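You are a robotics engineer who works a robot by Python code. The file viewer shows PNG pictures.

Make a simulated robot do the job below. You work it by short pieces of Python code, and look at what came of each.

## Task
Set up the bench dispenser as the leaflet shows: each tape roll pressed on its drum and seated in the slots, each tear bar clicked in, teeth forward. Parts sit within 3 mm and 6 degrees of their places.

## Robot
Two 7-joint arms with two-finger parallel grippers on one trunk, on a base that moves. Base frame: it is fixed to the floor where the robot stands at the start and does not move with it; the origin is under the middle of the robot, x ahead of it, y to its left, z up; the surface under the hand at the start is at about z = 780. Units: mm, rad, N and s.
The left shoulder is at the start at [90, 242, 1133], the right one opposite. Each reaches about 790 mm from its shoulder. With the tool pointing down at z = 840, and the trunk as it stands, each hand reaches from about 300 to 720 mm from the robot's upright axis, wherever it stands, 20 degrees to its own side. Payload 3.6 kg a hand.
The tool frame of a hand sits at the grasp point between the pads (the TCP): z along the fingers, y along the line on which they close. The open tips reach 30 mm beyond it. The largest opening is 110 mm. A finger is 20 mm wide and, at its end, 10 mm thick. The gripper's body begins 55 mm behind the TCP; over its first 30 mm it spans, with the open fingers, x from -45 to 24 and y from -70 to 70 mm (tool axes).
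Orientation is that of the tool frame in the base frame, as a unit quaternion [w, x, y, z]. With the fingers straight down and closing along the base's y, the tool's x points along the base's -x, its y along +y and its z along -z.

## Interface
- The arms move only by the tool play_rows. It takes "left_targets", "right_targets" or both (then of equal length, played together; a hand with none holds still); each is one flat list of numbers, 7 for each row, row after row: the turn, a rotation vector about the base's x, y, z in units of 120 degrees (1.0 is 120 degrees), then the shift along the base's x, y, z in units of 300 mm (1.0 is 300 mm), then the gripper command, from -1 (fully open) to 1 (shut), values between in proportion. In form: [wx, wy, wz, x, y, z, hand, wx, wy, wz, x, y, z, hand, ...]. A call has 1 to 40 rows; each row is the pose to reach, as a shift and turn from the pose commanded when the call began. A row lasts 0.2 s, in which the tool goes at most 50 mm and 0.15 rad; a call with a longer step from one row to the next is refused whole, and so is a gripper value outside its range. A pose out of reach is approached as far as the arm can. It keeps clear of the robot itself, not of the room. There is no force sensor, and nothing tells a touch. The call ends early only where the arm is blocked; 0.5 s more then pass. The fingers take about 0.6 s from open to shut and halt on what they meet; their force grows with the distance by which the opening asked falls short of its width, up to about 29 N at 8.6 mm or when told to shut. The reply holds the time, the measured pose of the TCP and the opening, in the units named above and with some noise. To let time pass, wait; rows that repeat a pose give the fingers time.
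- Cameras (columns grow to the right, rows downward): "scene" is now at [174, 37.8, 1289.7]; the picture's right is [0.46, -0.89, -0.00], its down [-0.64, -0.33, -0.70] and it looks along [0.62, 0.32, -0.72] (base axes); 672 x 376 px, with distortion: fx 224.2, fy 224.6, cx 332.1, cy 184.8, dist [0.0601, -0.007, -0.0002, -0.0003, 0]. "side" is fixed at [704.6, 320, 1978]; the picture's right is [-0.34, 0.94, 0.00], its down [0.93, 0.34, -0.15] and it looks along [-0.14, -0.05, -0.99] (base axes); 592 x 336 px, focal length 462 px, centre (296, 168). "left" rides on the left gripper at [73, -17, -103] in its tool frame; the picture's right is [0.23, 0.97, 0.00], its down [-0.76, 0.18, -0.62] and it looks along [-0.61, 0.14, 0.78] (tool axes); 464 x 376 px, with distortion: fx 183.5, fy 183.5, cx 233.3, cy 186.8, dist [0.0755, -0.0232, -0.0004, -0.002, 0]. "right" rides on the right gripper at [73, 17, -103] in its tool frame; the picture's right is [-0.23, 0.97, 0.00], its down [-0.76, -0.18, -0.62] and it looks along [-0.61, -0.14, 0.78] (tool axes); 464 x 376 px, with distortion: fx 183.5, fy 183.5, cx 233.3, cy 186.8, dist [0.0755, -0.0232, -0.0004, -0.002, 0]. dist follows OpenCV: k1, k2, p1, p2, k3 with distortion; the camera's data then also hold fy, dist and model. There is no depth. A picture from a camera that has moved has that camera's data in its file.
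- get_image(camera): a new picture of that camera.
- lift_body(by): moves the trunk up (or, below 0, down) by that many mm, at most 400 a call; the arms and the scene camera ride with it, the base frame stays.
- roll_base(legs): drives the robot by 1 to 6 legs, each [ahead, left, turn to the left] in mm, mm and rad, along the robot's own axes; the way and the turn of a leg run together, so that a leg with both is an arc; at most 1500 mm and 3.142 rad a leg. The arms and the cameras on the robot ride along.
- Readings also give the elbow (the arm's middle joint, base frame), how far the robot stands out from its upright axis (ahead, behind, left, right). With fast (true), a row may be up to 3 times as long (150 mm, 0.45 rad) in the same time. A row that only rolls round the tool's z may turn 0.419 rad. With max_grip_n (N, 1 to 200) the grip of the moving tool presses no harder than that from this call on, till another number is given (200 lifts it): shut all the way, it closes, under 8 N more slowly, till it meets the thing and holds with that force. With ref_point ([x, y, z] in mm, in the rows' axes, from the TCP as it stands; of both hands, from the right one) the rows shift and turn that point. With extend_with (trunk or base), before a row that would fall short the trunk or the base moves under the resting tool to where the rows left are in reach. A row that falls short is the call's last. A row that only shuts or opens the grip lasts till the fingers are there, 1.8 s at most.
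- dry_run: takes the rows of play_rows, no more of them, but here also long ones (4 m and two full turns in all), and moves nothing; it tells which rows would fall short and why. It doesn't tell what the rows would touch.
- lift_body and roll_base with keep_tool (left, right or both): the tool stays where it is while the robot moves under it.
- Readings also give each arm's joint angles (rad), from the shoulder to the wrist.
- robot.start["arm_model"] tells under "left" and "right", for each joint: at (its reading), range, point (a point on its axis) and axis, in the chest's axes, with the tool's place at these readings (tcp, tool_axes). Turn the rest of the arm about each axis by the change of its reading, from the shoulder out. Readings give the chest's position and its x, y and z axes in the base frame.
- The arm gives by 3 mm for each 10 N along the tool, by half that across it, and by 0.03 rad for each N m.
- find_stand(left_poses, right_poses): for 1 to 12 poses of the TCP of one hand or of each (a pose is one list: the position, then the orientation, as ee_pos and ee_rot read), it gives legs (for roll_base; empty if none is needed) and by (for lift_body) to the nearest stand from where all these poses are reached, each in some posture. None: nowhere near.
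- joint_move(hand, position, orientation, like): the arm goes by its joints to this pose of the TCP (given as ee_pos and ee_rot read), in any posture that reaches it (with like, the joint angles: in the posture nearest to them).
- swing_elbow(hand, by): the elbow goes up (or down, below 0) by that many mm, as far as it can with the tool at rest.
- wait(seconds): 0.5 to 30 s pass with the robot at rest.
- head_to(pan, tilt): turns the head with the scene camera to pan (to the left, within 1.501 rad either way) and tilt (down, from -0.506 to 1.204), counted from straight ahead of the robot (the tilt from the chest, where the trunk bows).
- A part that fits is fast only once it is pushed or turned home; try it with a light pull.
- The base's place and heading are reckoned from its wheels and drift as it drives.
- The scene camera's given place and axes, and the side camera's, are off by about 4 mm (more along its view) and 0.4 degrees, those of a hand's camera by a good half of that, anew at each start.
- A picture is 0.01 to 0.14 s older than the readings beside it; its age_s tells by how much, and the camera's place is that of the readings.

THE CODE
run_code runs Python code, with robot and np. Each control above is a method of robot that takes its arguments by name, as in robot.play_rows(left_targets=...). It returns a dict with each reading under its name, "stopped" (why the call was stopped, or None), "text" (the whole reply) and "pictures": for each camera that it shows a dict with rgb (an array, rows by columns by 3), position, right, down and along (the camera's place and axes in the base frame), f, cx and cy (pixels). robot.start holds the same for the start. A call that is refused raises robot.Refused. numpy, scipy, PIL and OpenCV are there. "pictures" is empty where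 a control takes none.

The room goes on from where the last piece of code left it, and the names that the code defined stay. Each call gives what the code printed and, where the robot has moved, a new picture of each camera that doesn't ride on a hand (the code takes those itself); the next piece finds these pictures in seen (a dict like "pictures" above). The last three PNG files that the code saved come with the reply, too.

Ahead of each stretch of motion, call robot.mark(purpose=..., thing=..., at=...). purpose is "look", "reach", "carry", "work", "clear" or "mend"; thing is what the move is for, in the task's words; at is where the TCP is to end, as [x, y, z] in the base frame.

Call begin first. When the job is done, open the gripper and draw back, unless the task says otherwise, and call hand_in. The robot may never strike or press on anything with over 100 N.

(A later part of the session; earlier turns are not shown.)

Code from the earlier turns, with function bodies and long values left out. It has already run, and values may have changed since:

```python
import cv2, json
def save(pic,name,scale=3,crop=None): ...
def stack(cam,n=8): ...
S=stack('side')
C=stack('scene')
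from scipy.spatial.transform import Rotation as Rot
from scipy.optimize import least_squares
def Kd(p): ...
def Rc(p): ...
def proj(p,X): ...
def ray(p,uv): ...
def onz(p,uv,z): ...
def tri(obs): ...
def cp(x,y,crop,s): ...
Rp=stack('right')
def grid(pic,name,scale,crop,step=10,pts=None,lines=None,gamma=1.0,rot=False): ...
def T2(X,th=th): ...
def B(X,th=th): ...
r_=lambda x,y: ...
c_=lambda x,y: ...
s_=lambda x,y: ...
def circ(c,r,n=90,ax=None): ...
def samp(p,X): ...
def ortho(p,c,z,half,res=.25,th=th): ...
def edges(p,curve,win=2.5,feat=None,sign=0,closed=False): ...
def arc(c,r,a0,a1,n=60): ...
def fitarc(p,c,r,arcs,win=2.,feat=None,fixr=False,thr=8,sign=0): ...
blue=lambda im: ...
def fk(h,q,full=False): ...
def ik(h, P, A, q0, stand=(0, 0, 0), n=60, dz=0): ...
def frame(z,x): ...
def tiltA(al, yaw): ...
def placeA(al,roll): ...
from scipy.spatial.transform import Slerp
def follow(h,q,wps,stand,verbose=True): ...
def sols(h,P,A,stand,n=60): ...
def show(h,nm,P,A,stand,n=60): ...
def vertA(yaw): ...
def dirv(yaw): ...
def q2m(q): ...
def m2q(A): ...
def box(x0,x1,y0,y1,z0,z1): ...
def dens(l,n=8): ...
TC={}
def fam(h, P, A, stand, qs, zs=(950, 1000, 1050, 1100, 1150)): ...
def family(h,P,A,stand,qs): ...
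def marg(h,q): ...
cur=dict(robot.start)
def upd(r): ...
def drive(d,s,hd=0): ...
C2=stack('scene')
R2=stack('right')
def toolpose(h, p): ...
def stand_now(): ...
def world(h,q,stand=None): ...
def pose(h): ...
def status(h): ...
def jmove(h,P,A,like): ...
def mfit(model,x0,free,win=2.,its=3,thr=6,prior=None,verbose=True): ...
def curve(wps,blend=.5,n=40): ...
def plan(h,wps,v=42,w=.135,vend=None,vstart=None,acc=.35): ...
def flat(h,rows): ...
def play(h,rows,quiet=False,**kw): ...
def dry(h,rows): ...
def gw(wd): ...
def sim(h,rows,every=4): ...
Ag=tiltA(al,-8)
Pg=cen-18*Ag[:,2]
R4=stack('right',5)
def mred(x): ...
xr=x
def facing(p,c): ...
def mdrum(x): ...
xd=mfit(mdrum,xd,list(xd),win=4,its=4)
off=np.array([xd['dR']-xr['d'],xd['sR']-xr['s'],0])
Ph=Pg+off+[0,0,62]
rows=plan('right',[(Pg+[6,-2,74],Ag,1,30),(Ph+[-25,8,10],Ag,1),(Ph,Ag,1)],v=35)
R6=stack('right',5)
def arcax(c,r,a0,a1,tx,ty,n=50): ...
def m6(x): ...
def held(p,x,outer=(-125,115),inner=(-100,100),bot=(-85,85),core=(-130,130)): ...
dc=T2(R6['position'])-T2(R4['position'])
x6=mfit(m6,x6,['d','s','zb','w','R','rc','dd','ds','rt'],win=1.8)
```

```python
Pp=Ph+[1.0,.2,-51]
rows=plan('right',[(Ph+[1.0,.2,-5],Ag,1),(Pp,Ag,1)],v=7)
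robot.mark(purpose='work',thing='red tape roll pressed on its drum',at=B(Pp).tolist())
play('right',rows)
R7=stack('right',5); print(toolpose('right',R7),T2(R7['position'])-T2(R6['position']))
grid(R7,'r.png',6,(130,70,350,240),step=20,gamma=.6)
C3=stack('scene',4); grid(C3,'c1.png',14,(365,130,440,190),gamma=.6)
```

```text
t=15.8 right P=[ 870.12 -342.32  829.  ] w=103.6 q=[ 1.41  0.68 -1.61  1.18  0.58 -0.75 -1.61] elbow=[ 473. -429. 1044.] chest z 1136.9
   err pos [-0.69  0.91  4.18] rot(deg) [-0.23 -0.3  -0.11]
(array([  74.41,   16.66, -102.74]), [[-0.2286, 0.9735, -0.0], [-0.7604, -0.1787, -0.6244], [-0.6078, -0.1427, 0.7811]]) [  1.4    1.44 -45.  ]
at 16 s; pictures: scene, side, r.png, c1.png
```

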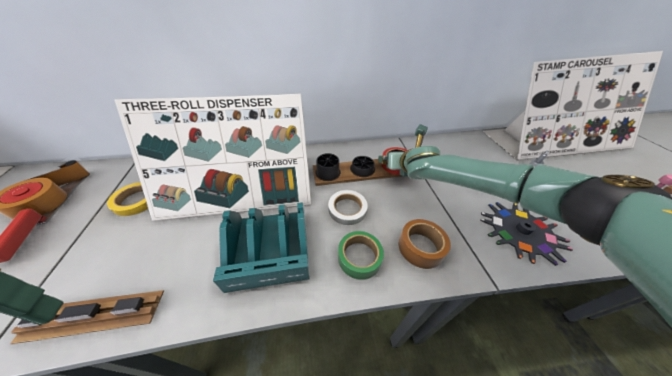

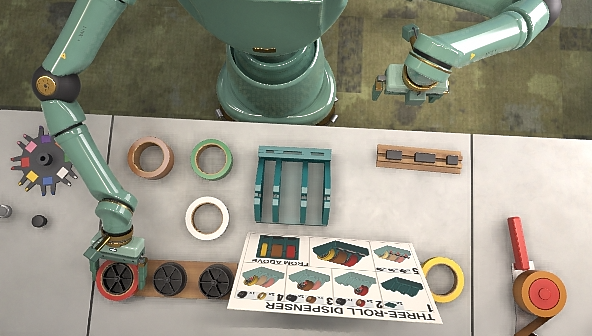

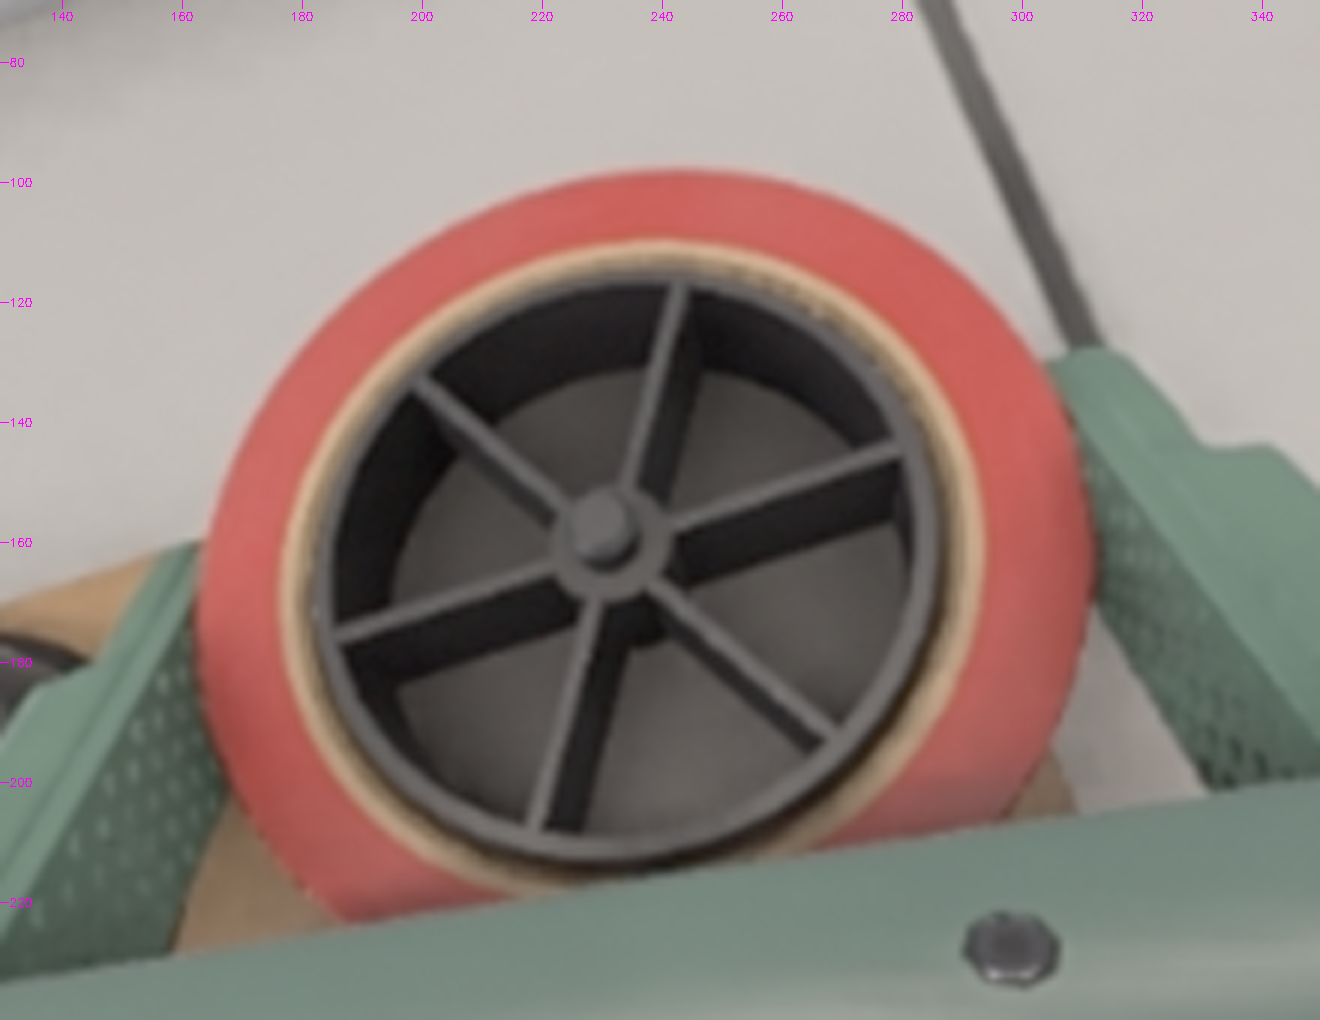

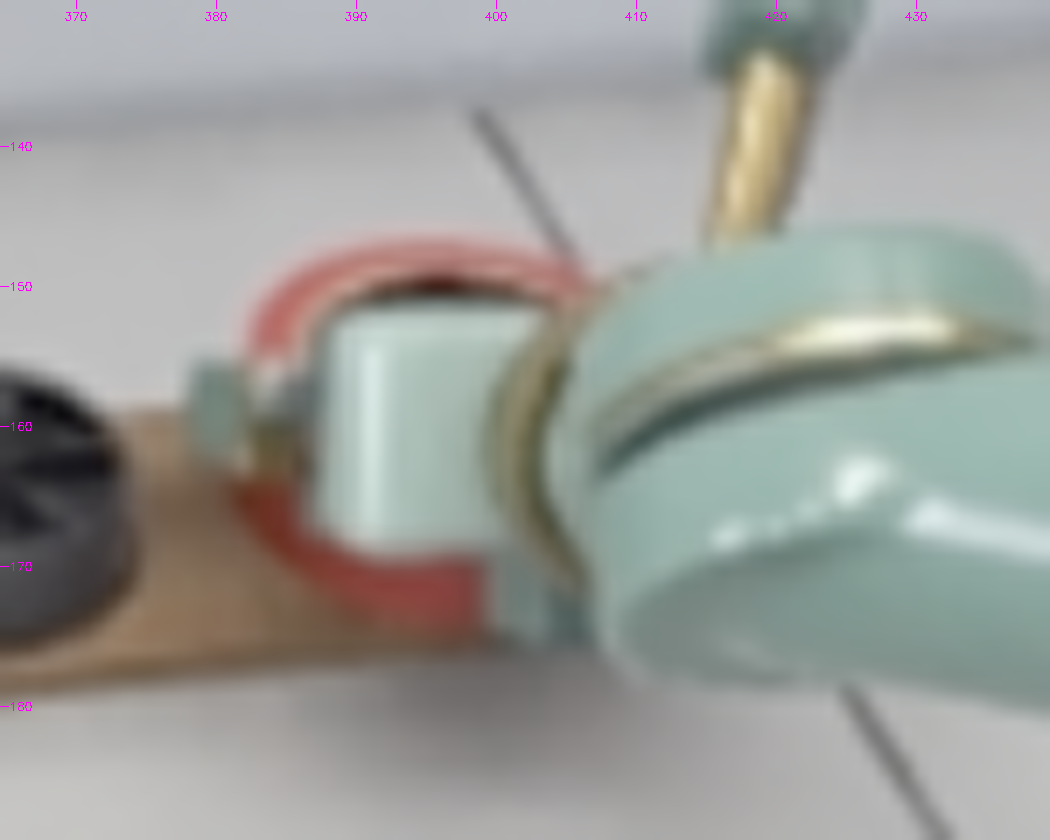

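```python
Pl=Pp+[0,0,30]
rows=plan('right',[(Pl,Ag,1)],v=14)
robot.mark(purpose='carry',thing='red tape roll with drum to the left slots',at=B((672,125,875)).tolist())
play('right',rows)
R8=stack('right',5); print(toolpose('right',R8),T2(R8['position'])-T2(R7['position']))
grid(R8,'r.png',6,(130,70,350,240),step=20,gamma=.6)
```

```text
t=17.3 right P=[ 870.98 -342.28  854.5 ] w=103.6 q=[ 1.46  0.71 -1.61  1.25  0.65 -0.8  -1.64] elbow=[ 471. -438. 1055.] chest z 1137.2
   err pos [ 0.17  0.96 -0.32] rot(deg) [-0.22 -0.04 -0.27]
(array([  72.89,   17.81, -102.48]), [[-0.2264, 0.9741, 0.0024], [-0.7622, -0.1756, -0.623], [-0.6064, -0.1429, 0.7822]]) [ 0.55 -0.91 24.3 ]
at 17 s; pictures: scene, side, r.png
```

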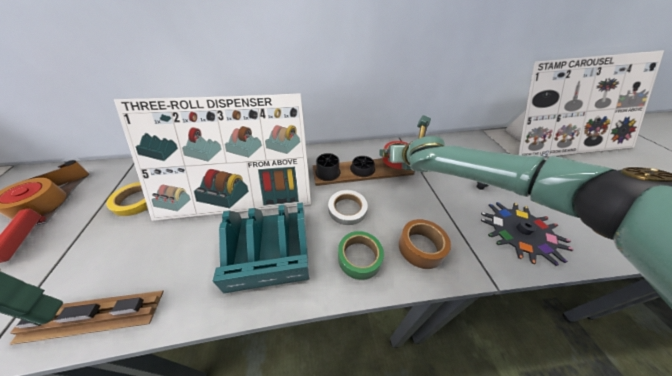

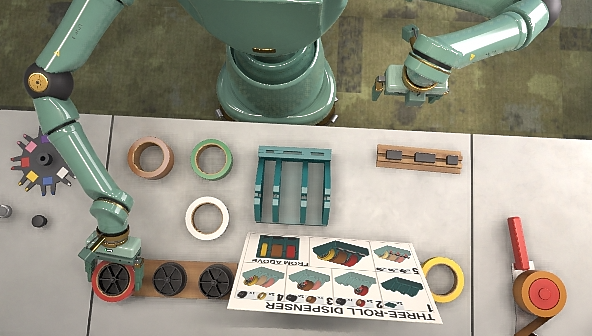

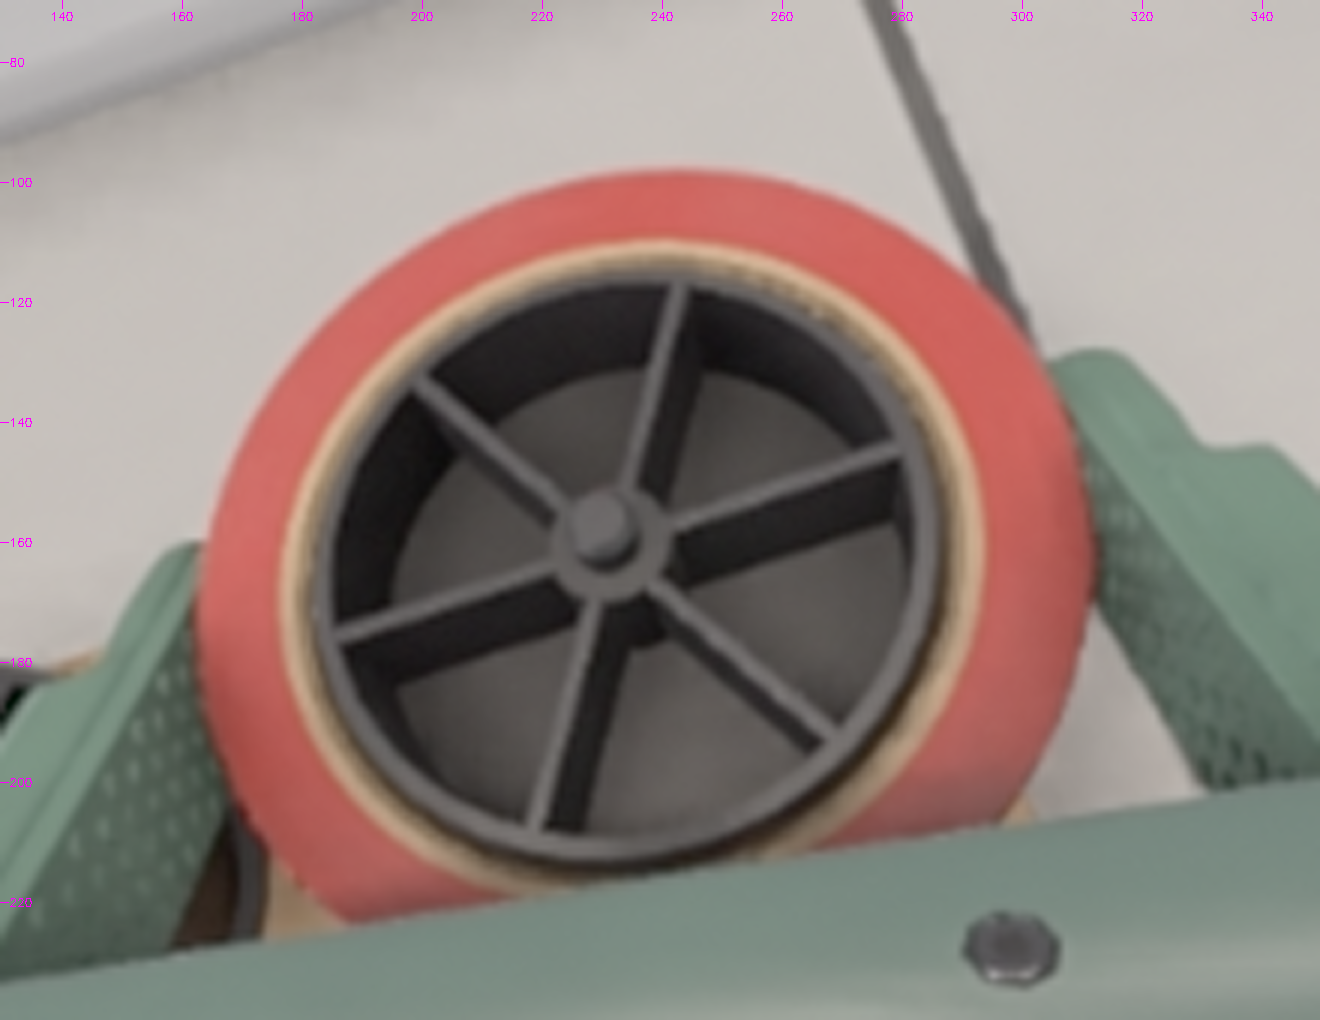

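```python
def DF(x,pts): # dispenser frame -> base ; origin: axle line (d), right outer face (s), table (z)
    pts=np.array(pts,float); a=np.radians(x['yaw']); c,s=np.cos(a),np.sin(a); q=pts-[0,91.5,0]
    return B(np.stack([x['d']+c*q[...,0]-s*q[...,1],x['s']+91.5+s*q[...,0]+c*q[...,1],x['z']+q[...,2]],-1))
def walls(x):
    t=x['t']; s0=0; W=[]
    for b in (x['b']+24,x['b']+48,x['b']+36,0): W.append((s0,s0+t)); s0+=t+b
    return W
def seg(a,b,n=12,m=.12): a,b=np.array(a,float),np.array(b,float); return a+np.outer(np.linspace(m,1-m,n),b-a)
def wire(x):
    W=walls(x); Wt=W[-1][1]; L=[]
    L+=box(x['f'],x['fb'],0,Wt,0,x['hb'])
    for a,b in W:
        for s in(a,b): L.append(dens([(x['fb'],s,x['h1']),(-x['p'],s,x['hp']),(-x['g'],s,x['hp']),(-4.5,s,x['hp']-6),(-4.5,s,x['hs']),(4.5,s,x['hs']),(4.5,s,x['hp']-6),(x['g'],s,x['hp']),(x['p'],s,x['hp']),(x['bk'],s,x['h2']),(x['bk'],s,0)]))
        for d in(-x['p'],-x['g'],x['g'],x['p']): L.append(dens([(d,a,x['hp']),(d,b,x['hp'])]))
    return [DF(x,l) for l in L]
xD=dict(d=672.5,s=-15,z=780,yaw=0,t=13.5,b=7,f=-126,fb=-97.5,hb=60.5,h1=45,p=24,g=9,hp=91.5,hs=73,bk=62,h2=36)
grid(R2,'r.png',10,(208,10,335,150),gamma=.6,lines=wire(xD))
grid(C2,'c1.png',12,(208,195,318,300),gamma=.6,lines=wire(xD))
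```

```text
at 17 s; pictures: r.png, c1.png
```

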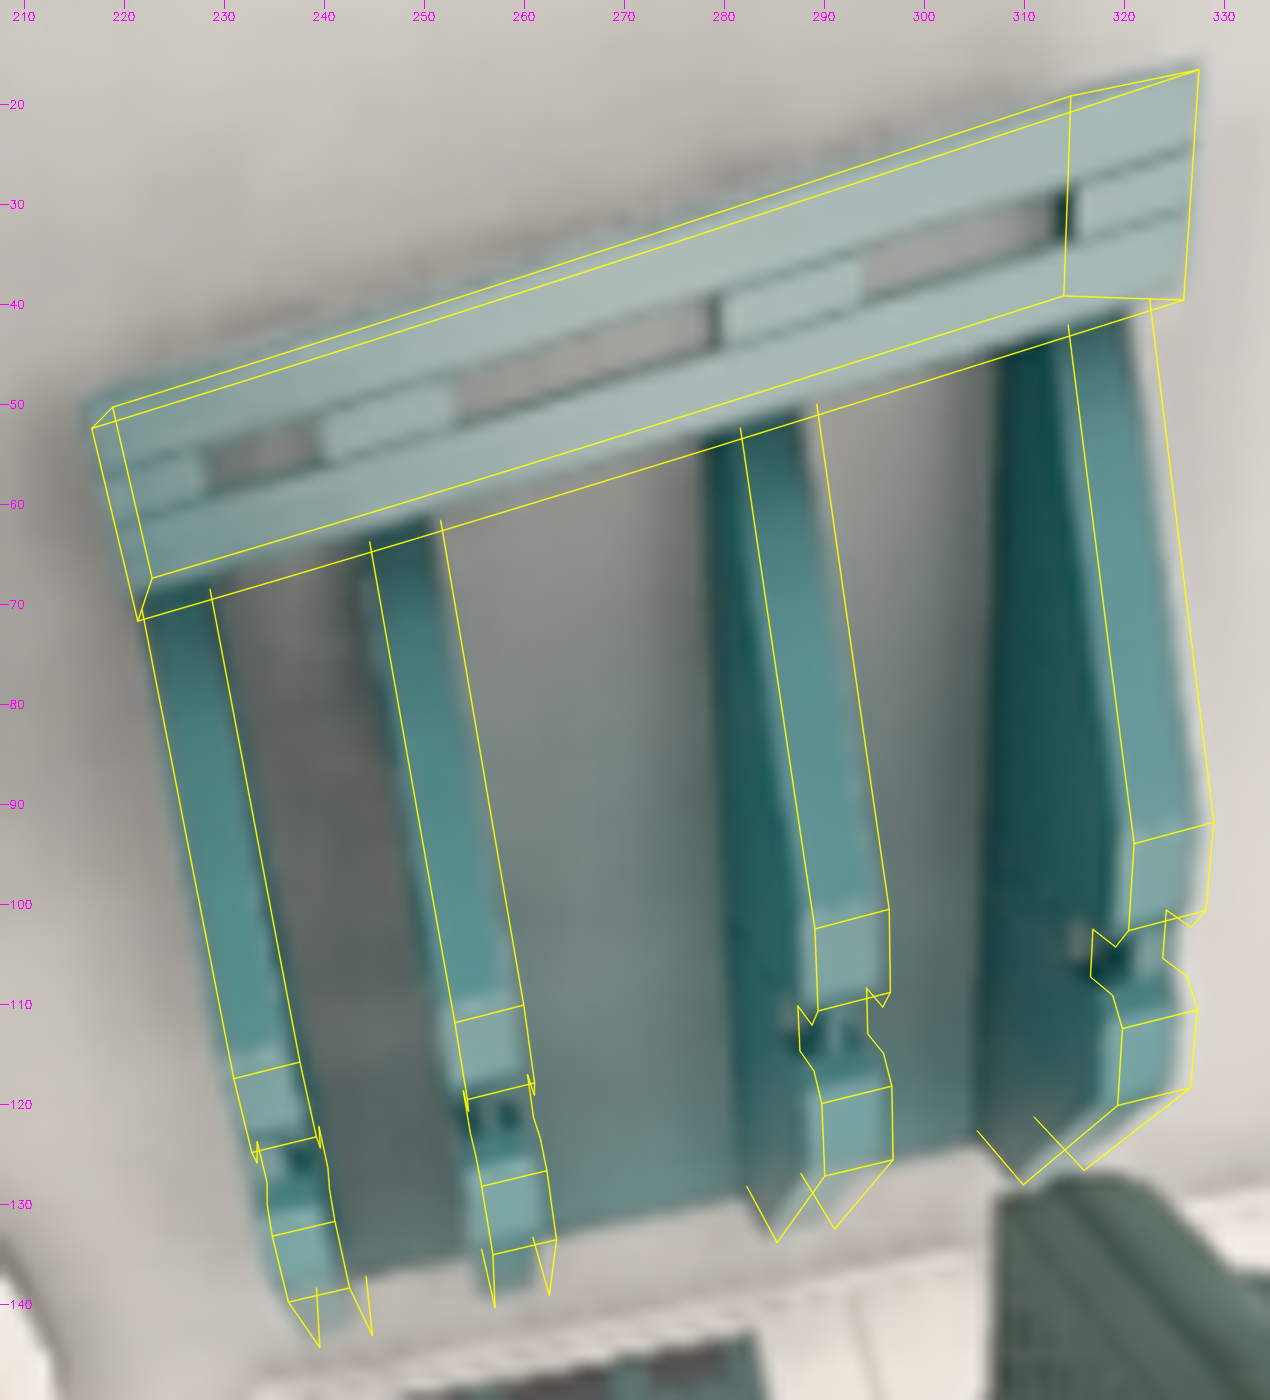

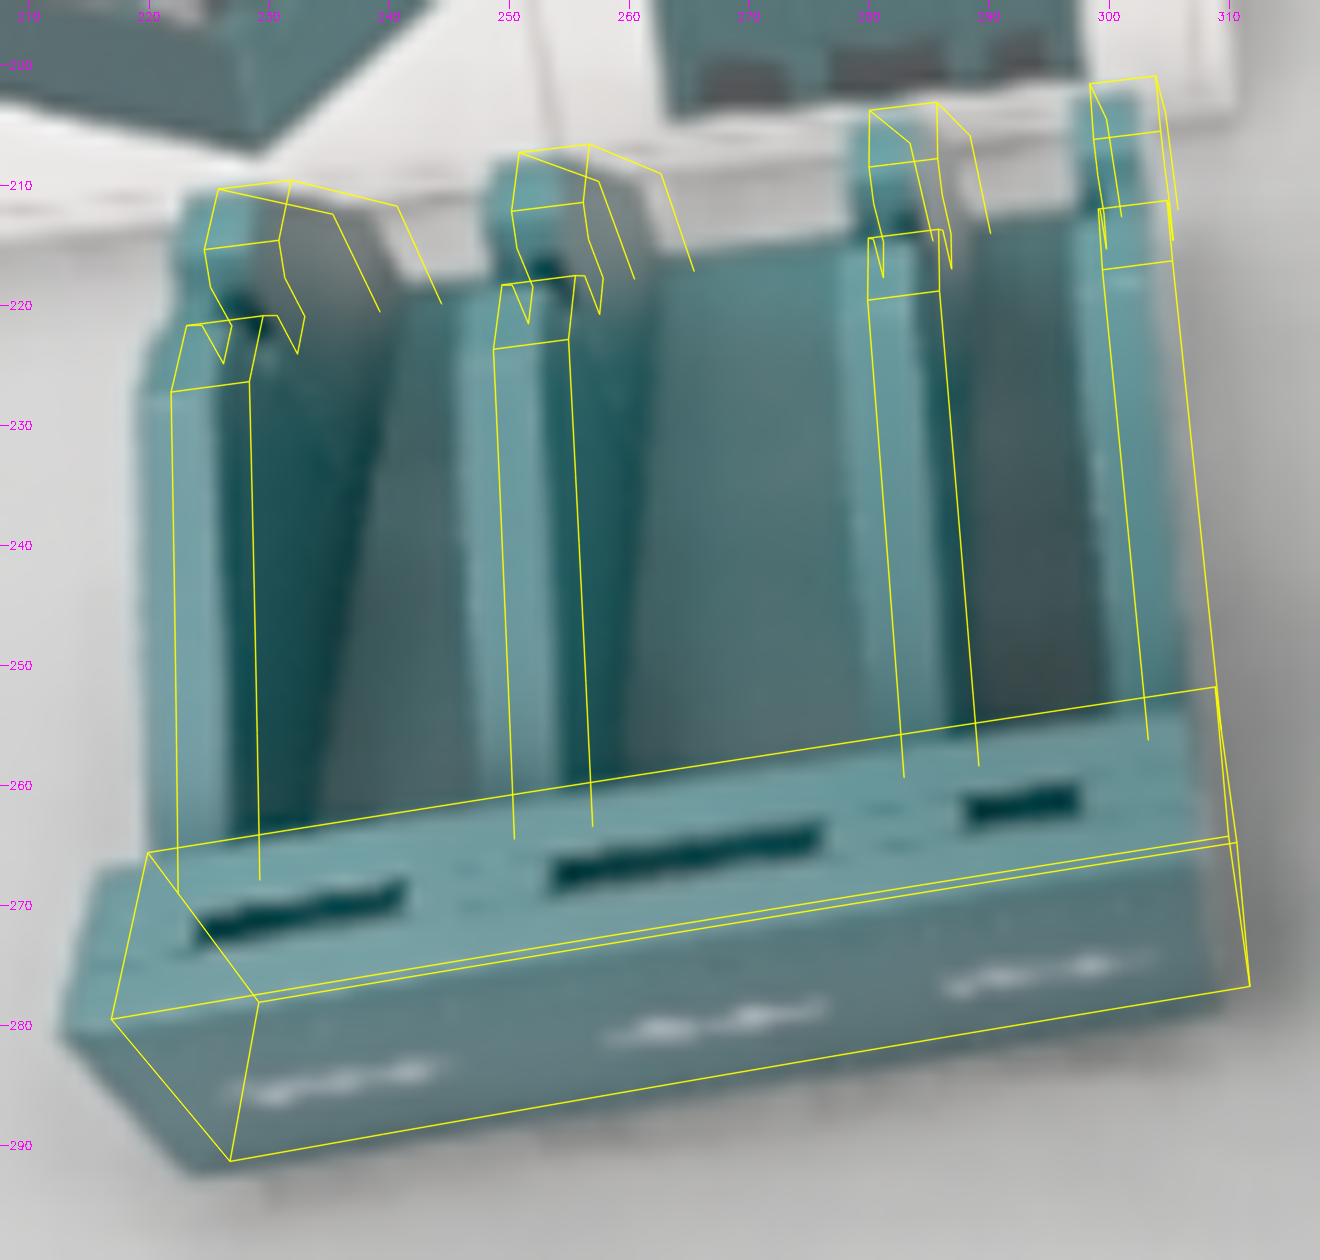

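```python
from scipy.spatial import ConvexHull
def adj(p,x,tag):
    if tag+'0' not in x: return p
    q=dict(p); v=np.array([x[tag+str(i)] for i in range(6)]); Rm=Rot.from_rotvec(np.radians(v[3:])).as_matrix()
    q['position']=p['position']+v[:3]
    for k in('right','down','along'): q[k]=Rm@p[k]
    return q
def prism(poly,a,b): return np.array([(d,s,z) for d,z in poly for s in(a,b)],float)
def solids(x):
    W=walls(x);Wt=W[-1][1]; Sx=[prism([(x['f'],0),(x['f'],x['hb']),(x['fb'],x['hb']),(x['fb'],0)],0,Wt),prism([(x['f'],0),(x['f'],x['hf']),(x['bk'],x['hf']),(x['bk'],0)],0,Wt)]
    for a,b in W:
        Sx.append(prism([(x['fb'],0),(x['fb'],x['h1']),(-x['p'],x['hp']),(-x['g'],x['hp']),(-4.5,x['hp']-6),(-4.5,0)],a,b))
        Sx.append(prism([(x['bk'],0),(x['bk'],x['h2']),(x['p'],x['hp']),(x['g'],x['hp']),(4.5,x['hp']-6),(4.5,0)],a,b))
        Sx.append(prism([(-5,0),(-5,x['hs']),(5,x['hs']),(5,0)],a,b))
    return [DF(x,s) for s in Sx]
def visible(cam,X,hulls):
    ok=np.ones(len(X),bool); D=cam-X; D/=np.linalg.norm(D,axis=1)[:,None]
    for eq in hulls:
        n,c=eq[:,:3],eq[:,3]+.3; a=X@n.T+c; b=D@n.T
        with np.errstate(all='ignore'): t=-a/b
        tin=np.where(b<0,t,-np.inf).max(1); tout=np.where(b>0,t,np.inf).min(1)
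        ok&=~((tout>np.maximum(tin,0)))
    return ok
def sockets(x):
    W=walls(x); return [((W[i][1]+W[i+1][0])/2,(wd+x['sl'])/2) for i,wd in enumerate((24,48,36))]
def dedges(x):
    W=walls(x);Wt=W[-1][1]; E=[]; f,fb,hb=x['f'],x['fb'],x['hb']
    E+=[seg((f,0,hb),(f,Wt,hb),30,.03),seg((fb,0,hb),(fb,Wt,hb),30,.03),seg((f,0,0),(f,Wt,0),20,.03)]
    for s in(0,Wt): E+=[seg((f,s,hb),(fb,s,hb),6),seg((f,s,0),(f,s,hb),8)]
    for c,hw in sockets(x):
        for d in(x['k0'],x['k1']): E.append(seg((d,c-hw,hb),(d,c+hw,hb),8,.2))
        for s in(c-hw,c+hw): E.append(seg((x['k0'],s,hb),(x['k1'],s,hb),3,.35))
    for a,b in W:
        for s in(a,b):
            E+=[seg((fb,s,x['h1']),(-x['p'],s,x['hp']),14,.08),seg((-x['p'],s,x['hp']),(-x['g'],s,x['hp']),4,.2),seg((x['p'],s,x['hp']),(x['g'],s,x['hp']),4,.2),seg((x['p'],s,x['hp']),(x['bk'],s,x['h2']),8),seg((x['bk'],s,x['h2']),(x['bk'],s,x['hf']),5,.2)]
        for d in(-x['p'],-x['g'],x['g'],x['p']): E.append(seg((d,a,x['hp']),(d,b,x['hp']),4,.25))
        E.append(seg((x['bk'],a,x['h2']),(x['bk'],b,x['h2']),3,.3))
    for i in range(3):
        E.append(seg((x['bk'],W[i][1],x['hf']),(x['bk'],W[i+1][0],x['hf']),6,.2))
        for s in(W[i][1],W[i+1][0]): E.append(seg((fb,s,x['hf']),(x['bk'],s,x['hf']),12))
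    return E
def finger_mask(h,wd=110):
    m=np.zeros((376,464),np.uint8); t=TC[h]; g=wd/2
    for bx in [(-12,12,g,g+17,-55,32),(-12,12,-g-17,-g,-55,32),(-26,25.5,-75,75,-80,-53)]:
        pts=np.vstack(box(*bx)); q=proj(t,pts); cv2.fillConvexPoly(m,cv2.convexHull(q.clip(-2000,2000).astype(np.int32)),1)
    q=proj(t,dens([(25,-75,-55),(25,75,-55)],20)); cv2.fillPoly(m,[np.vstack([q,[[464,376],[0,376]]]).astype(np.int32)],1)
    return cv2.dilate(m,np.ones((5,5)))
def dfit(x0,views,free,prior,wins=(2.5,1.5,1.2,1.0),thr=10,edgef=None,verbose=True,solidf=None):
    edgef=edgef or (lambda x:[DF(x,e) for e in dedges(x)]); solidf=solidf or solids
    x=dict(x0)
    for win in wins:
        H=[ConvexHull(s).equations for s in solidf(x)]; E=edgef(x); X=np.vstack(E); obs=[]
        for p,tag,mask,wt in views:
            pp=adj(p,x,tag); r=[edges(pp,e,win) for e in E]; e_,n_,w_=[np.concatenate([a[i] for a in r]) for i in range(3)]
            q=proj(pp,X); hh,ww=p['rgb'].shape[:2]; ok=visible(pp['position'],X,H)&(w_>thr)&(q[:,0]>3)&(q[:,0]<ww-4)&(q[:,1]>3)&(q[:,1]<hh-4)&((X-pp['position'])@pp['along']>20)
            if mask is not None: ok&=mask[q[:,1].clip(0,hh-1).astype(int),q[:,0].clip(0,ww-1).astype(int)]==0
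            obs.append((ok,e_[ok],n_[ok]))
        def f(v):
            y=dict(x);y.update(zip(free,v)); X=np.vstack(edgef(y)); res=[]
            for (p,tag,mask,wt),(ok,e_,n_) in zip(views,obs): res.append(wt*((proj(adj(p,y,tag),X[ok])-e_)*n_).sum(1))
            res.append([(y[k]-a)/b for k,(a,b) in prior.items()]); return np.concatenate(res)
        s=least_squares(f,[x[k] for k in free],loss='soft_l1',f_scale=.35,max_nfev=25); x.update(zip(free,s.x))
    if verbose: print({k:round(float(x[k]),2) for k in free},'rms',np.std(s.fun).round(2),[o[0].sum() for o in obs])
    return x
xD.update(d=670.5,s=-17.5,hf=6,k0=-115,k1=-107.5,sl=-4)
views=[(R2,'_',finger_mask('right'),1),(C2,'c2',None,1),(S,'S',None,.7),(C,'C',None,1),(Rp,'Rp',finger_mask('right'),1)]
pri={}
for tag,sh in(('c2',(0,-7,0)),('S',(-1,-7,0)),('C',(0,-7,0)),('Rp',(0,-7,0))):
    v=B(sh)
    for i in range(6): xD[tag+str(i)]=v[i] if i<3 else 0.; pri[tag+str(i)]=(xD[tag+str(i)],5 if i<3 else .5)
xD=dfit(xD,views,['d','s','yaw']+list(pri),pri,wins=(3,2))
shape=['t','b','f','fb','hb','h1','p','g','hp','bk','h2','hf','k0','k1','sl']
xD=dfit(xD,views,['d','s','yaw','z']+shape+list(pri),dict(pri,z=(780,.5)),wins=(1.5,1.2,1.))
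def wire2(x): return wire(x)+[DF(x,dens([(x['k0'],c-hw,x['hb']),(x['k1'],c-hw,x['hb']),(x['k1'],c+hw,x['hb']),(x['k0'],c+hw,x['hb']),(x['k0'],c-hw,x['hb'])])) for c,hw in sockets(x)]
grid(R2,'r.png',9,(208,10,335,150),gamma=.6,lines=wire2(xD))
grid(adj(Rp,xD,'Rp'),'r2.png',9,(290,30,440,160),gamma=.6,lines=wire2(xD))
grid(adj(C2,xD,'c2'),'c1.png',11,(208,195,318,300),gamma=.6,lines=wire2(xD))
```

```text
{'d': 669.78, 's': -17.55, 'yaw': -0.74, 'c20': 3.14, 'c21': -3.78, 'c22': -2.62, 'c23': -0.19, 'c24': 0.01, 'c25': -0.15, 'S0': 1.88, 'S1': -6.04, 'S2': 0.82, 'S3': 0.04, 'S4': 0.16, 'S5': -0.16, 'C0': 2.01, 'C1': -1.71, 'C2': -3.98, 'C3': -0.19, 'C4': -0.08, 'C5': -0.56, 'Rp0': -6.18, 'Rp1': -4.6, 'Rp2': -1.19, 'Rp3': -0.09, 'Rp4': -0.46, 'Rp5': -0.23} rms 0.52 [np.int64(535), np.int64(493), np.int64(522), np.int64(466), np.int64(363)]
{'d': 669.41, 's': -17.44, 'yaw': -0.81, 'z': 780.01, 't': 13.94, 'b': 6.38, 'f': -125.4, 'fb': -97.71, 'hb': 63.55, 'h1': 38.02, 'p': 23.86, 'g': 8.44, 'hp': 92.35, 'bk': 62.8, 'h2': 36.11, 'hf': 9.17, 'k0': -115.32, 'k1': -107.84, 'sl': -2.73, 'c20': 5.69, 'c21': -3.42, 'c22': -2.03, 'c23': -0.18, 'c24': 0.2, 'c25': -0.13, 'S0': -0.79, 'S1': -6.83, 'S2': 4.26, 'S3': 0.08, 'S4': 0.02, 'S5': -0.19, 'C0': 4.9, 'C1': -0.81, 'C2': -3.74, 'C3': -0.19, 'C4': 0.04, 'C5': -0.56, 'Rp0': -2.64, 'Rp1': -5.14, 'Rp2': -1.31, 'Rp3': 0.06, 'Rp4': -0.13, 'Rp5': -0.18} rms 0.27 [np.int64(510), np.int64(479), np.int64(516), np.int64(470), np.int64(367)]
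at 17 s; pictures: r.png, r2.png, c1.png
```

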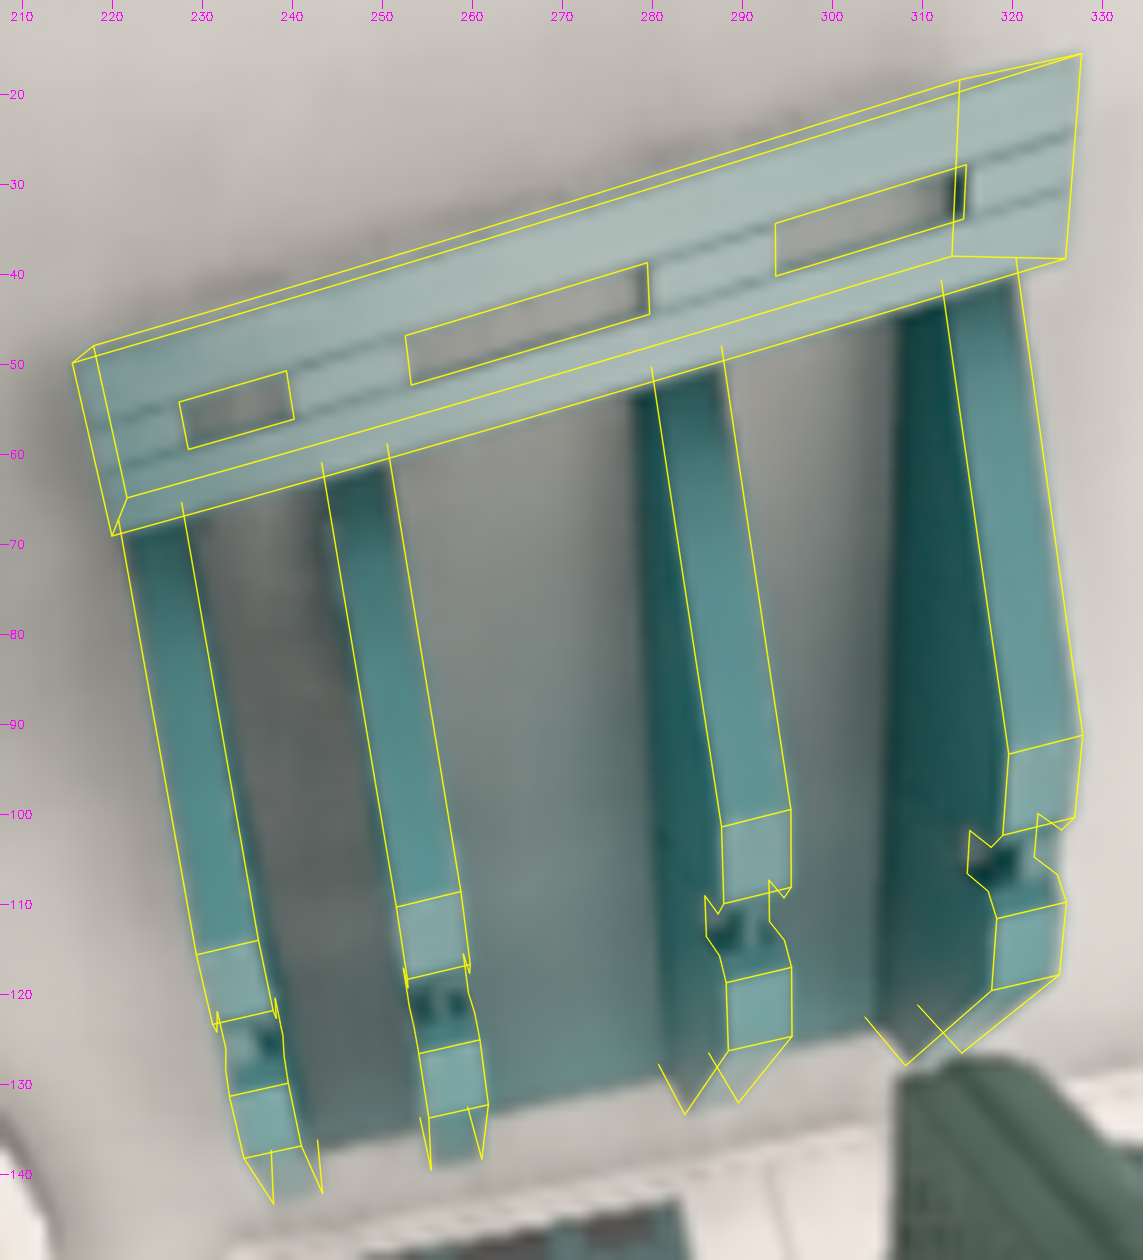

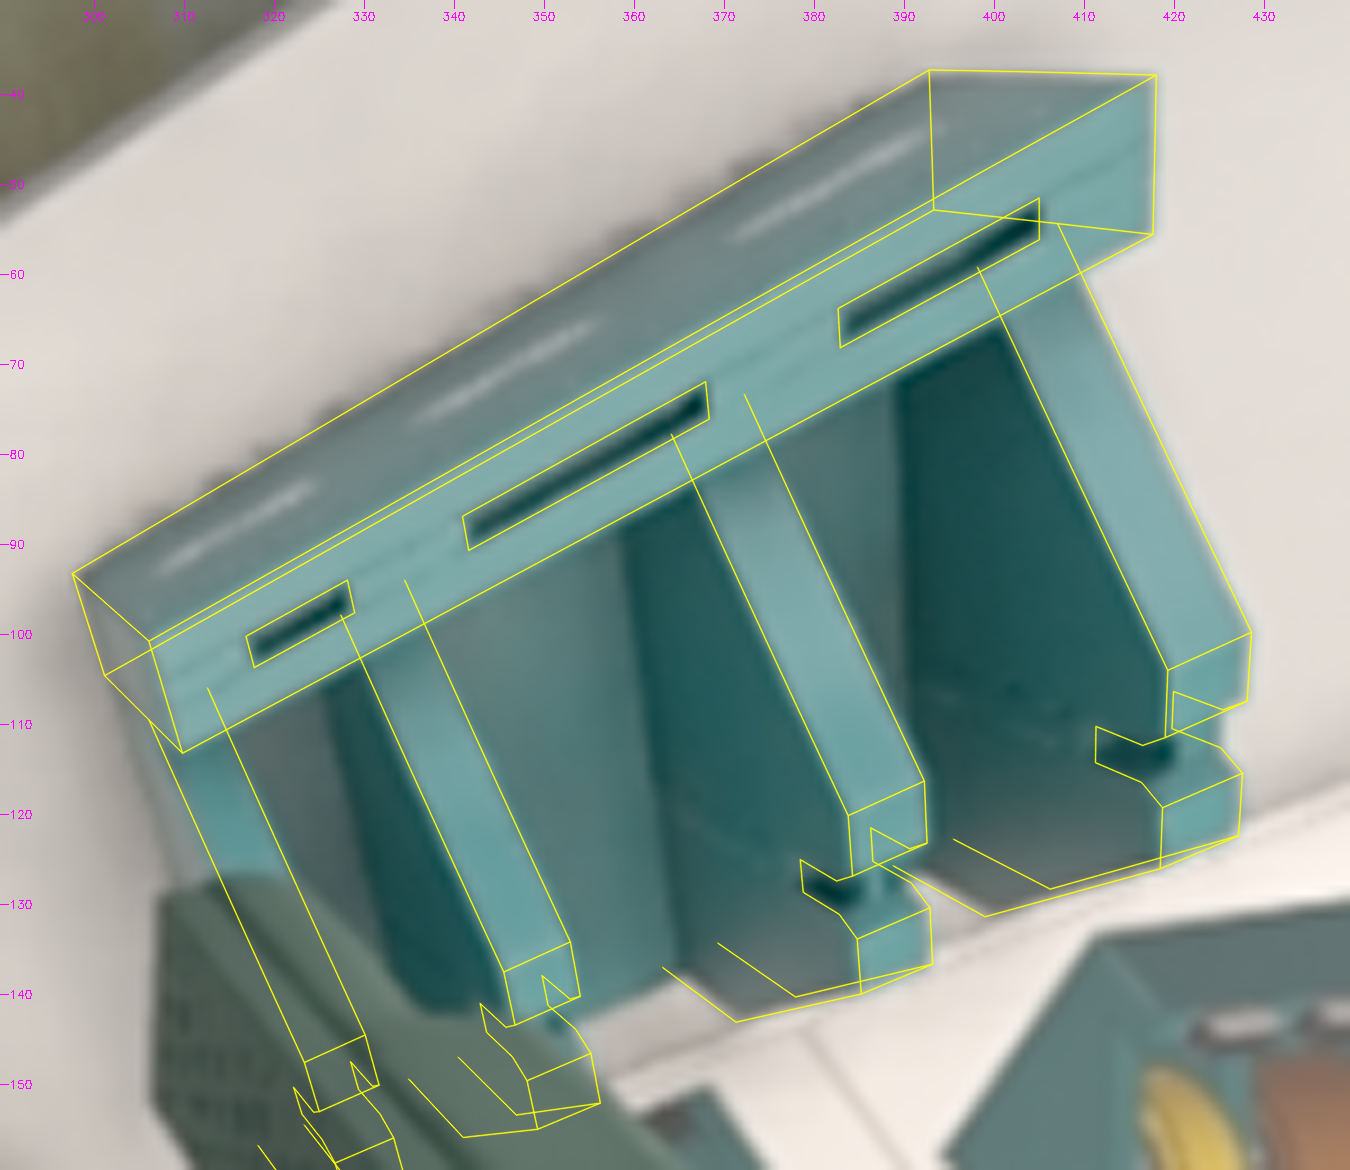

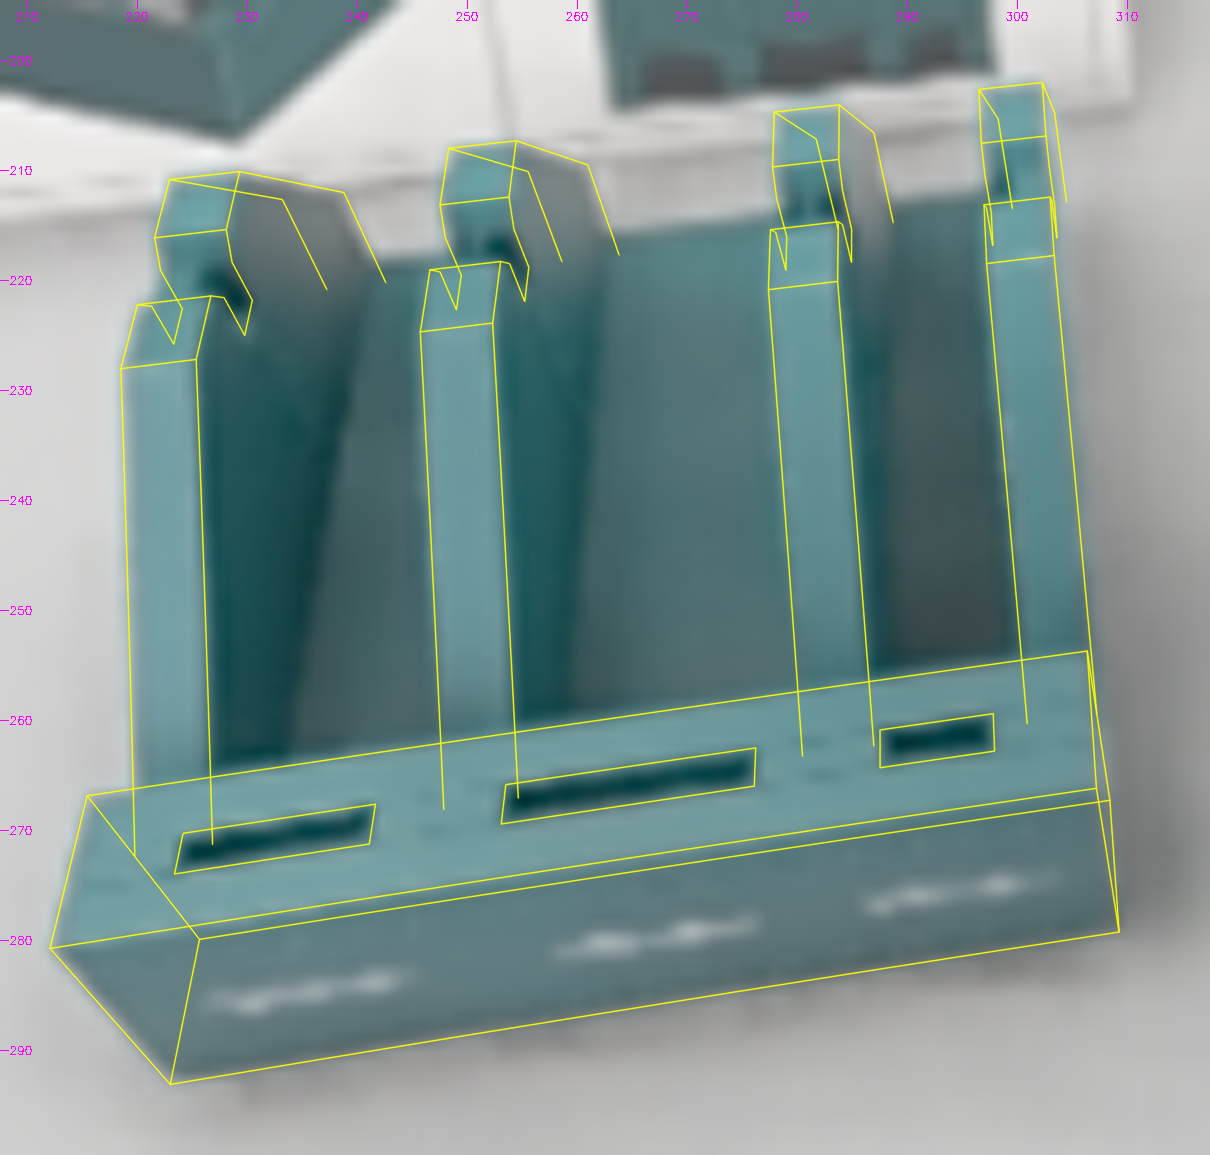

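```python
def Rv(*deg): return Rot.from_rotvec(np.radians(deg)).as_matrix()
Aact=Rv(-.22,-.25,-.12)@Ag
c_t=Aact.T@(np.array([883.3,-345.6,812.3])-np.array([870.3,-343.2,829])); ax_t=Aact.T@np.array([0,0,1.])
print(c_t,ax_t)
def baypose(x,i,al,roll,c_t,ax_t,h):
    W=walls(x); c=T2(DF(x,[(0,(W[i][1]+W[i+1][0])/2,h)]))[0]
    A=Rv(0,0,x['yaw'])@placeA(al,roll); want=Rv(0,0,x['yaw'])@np.array([0,-1.,0]); have=A@ax_t
    A=Rot.from_rotvec(np.cross(have,want)).as_matrix()@A
    return c-A@c_t,A
Phov,Ab=baypose(xD,2,55,5,c_t,ax_t,153); print(Phov,Ab, np.degrees(Rot.from_matrix(Ab@Ag.T).magnitude()))
sl=Slerp([0,1],Rot.from_matrix([Ag,Ab])); M=lambda t:sl(t).as_matrix()
rows=plan('right',[((830,-320,935),M(.12),1),((690,-90,985),M(.72),1),(Phov+[0,-10,25],M(.97),1),(Phov,Ab,1)],v=42,w=.14)
dry('right',rows); sim('right',rows,2)
```

```text
[-6.2   0.49 20.37] [ 0.82  0.   -0.57]
[671.66 113.58 946.12] [[-0.06 -1.   -0.07]
 [-0.82  0.01  0.57]
 [-0.57  0.09 -0.82]] 118.47071334116305
18 rows: every row is in reach
1 [ 851. -332.  893.] 0.0 [ 1.53  0.76 -1.59  1.4   0.87 -1.   -1.6 ] [ 464. -454. 1076.]
3 [ 816. -292.  933.] 0.0 [ 1.62  0.75 -1.53  1.55  1.22 -1.35 -1.37] [ 470. -451. 1099.]
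5 [ 784. -243.  951.] 0.0 [ 1.69  0.68 -1.51  1.59  1.51 -1.57 -1.09] [ 485. -434. 1114.]
7 [ 752. -192.  963.] 0.0 [ 1.74  0.61 -1.51  1.59  1.77 -1.69 -0.81] [ 498. -414. 1127.]
9 [ 723. -137.  972.] 0.0 [ 1.77  0.53 -1.5   1.57  1.97 -1.71 -0.56] [ 510. -392. 1136.]
11 [698. -73. 979.] 0.0 [ 1.77  0.43 -1.49  1.53  2.11 -1.65 -0.35] [ 522. -363. 1137.]
13 [681.   5. 978.] 0.0 [ 1.74  0.28 -1.47  1.44  2.15 -1.53 -0.19] [ 534. -319. 1128.]
15 [674.  85. 969.] 0.0 [ 1.68  0.11 -1.45  1.28  2.13 -1.4  -0.1 ] [ 540. -264. 1111.]
17 [672. 114. 946.] 0.0 [ 1.62  0.04 -1.45  1.21  2.09 -1.31 -0.1 ] [ 538. -244. 1090.]
at 17 s; pictures: scene, side
```

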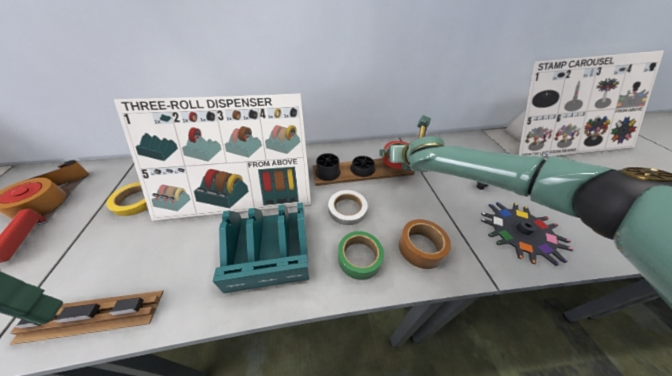

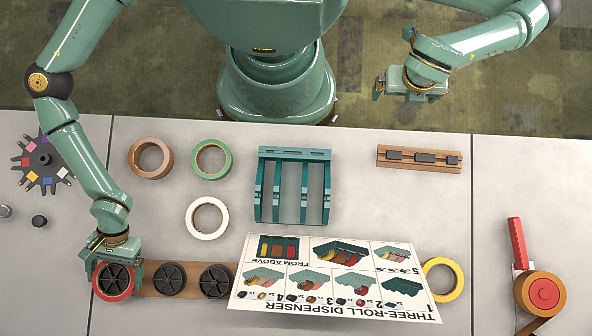

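```python
robot.mark(purpose='carry',thing='red tape roll with drum to the left slots',at=B(Phov-[0,0,75]).tolist())
play('right',rows)
R9=stack('right',5); print(toolpose('right',R9)); C4=stack('scene',5); S4=stack('side',5)
grid(R9,'r.png',3.5,(20,0,420,260),step=20,gamma=.6,lines=wire2(xD))
grid(adj(C4,xD,'c2'),'c1.png',9,(190,160,330,300),gamma=.6,lines=wire2(xD))
```

```text
t=21.5 right P=[674.11 115.27 944.8 ] w=103.6 q=[ 1.64  0.04 -1.48  1.19  2.12 -1.29 -0.12] elbow=[ 538. -241. 1090.] chest z 1137.1
   err pos [ 2.45  1.69 -1.32] rot(deg) [-0.12  0.05  0.03]
(array([  73.75,   15.53, -103.16]), [[-0.2279, 0.9738, -0.0005], [-0.7611, -0.1784, -0.6236], [-0.6073, -0.1418, 0.7818]])
at 22 s; pictures: scene, side, r.png, c1.png
```

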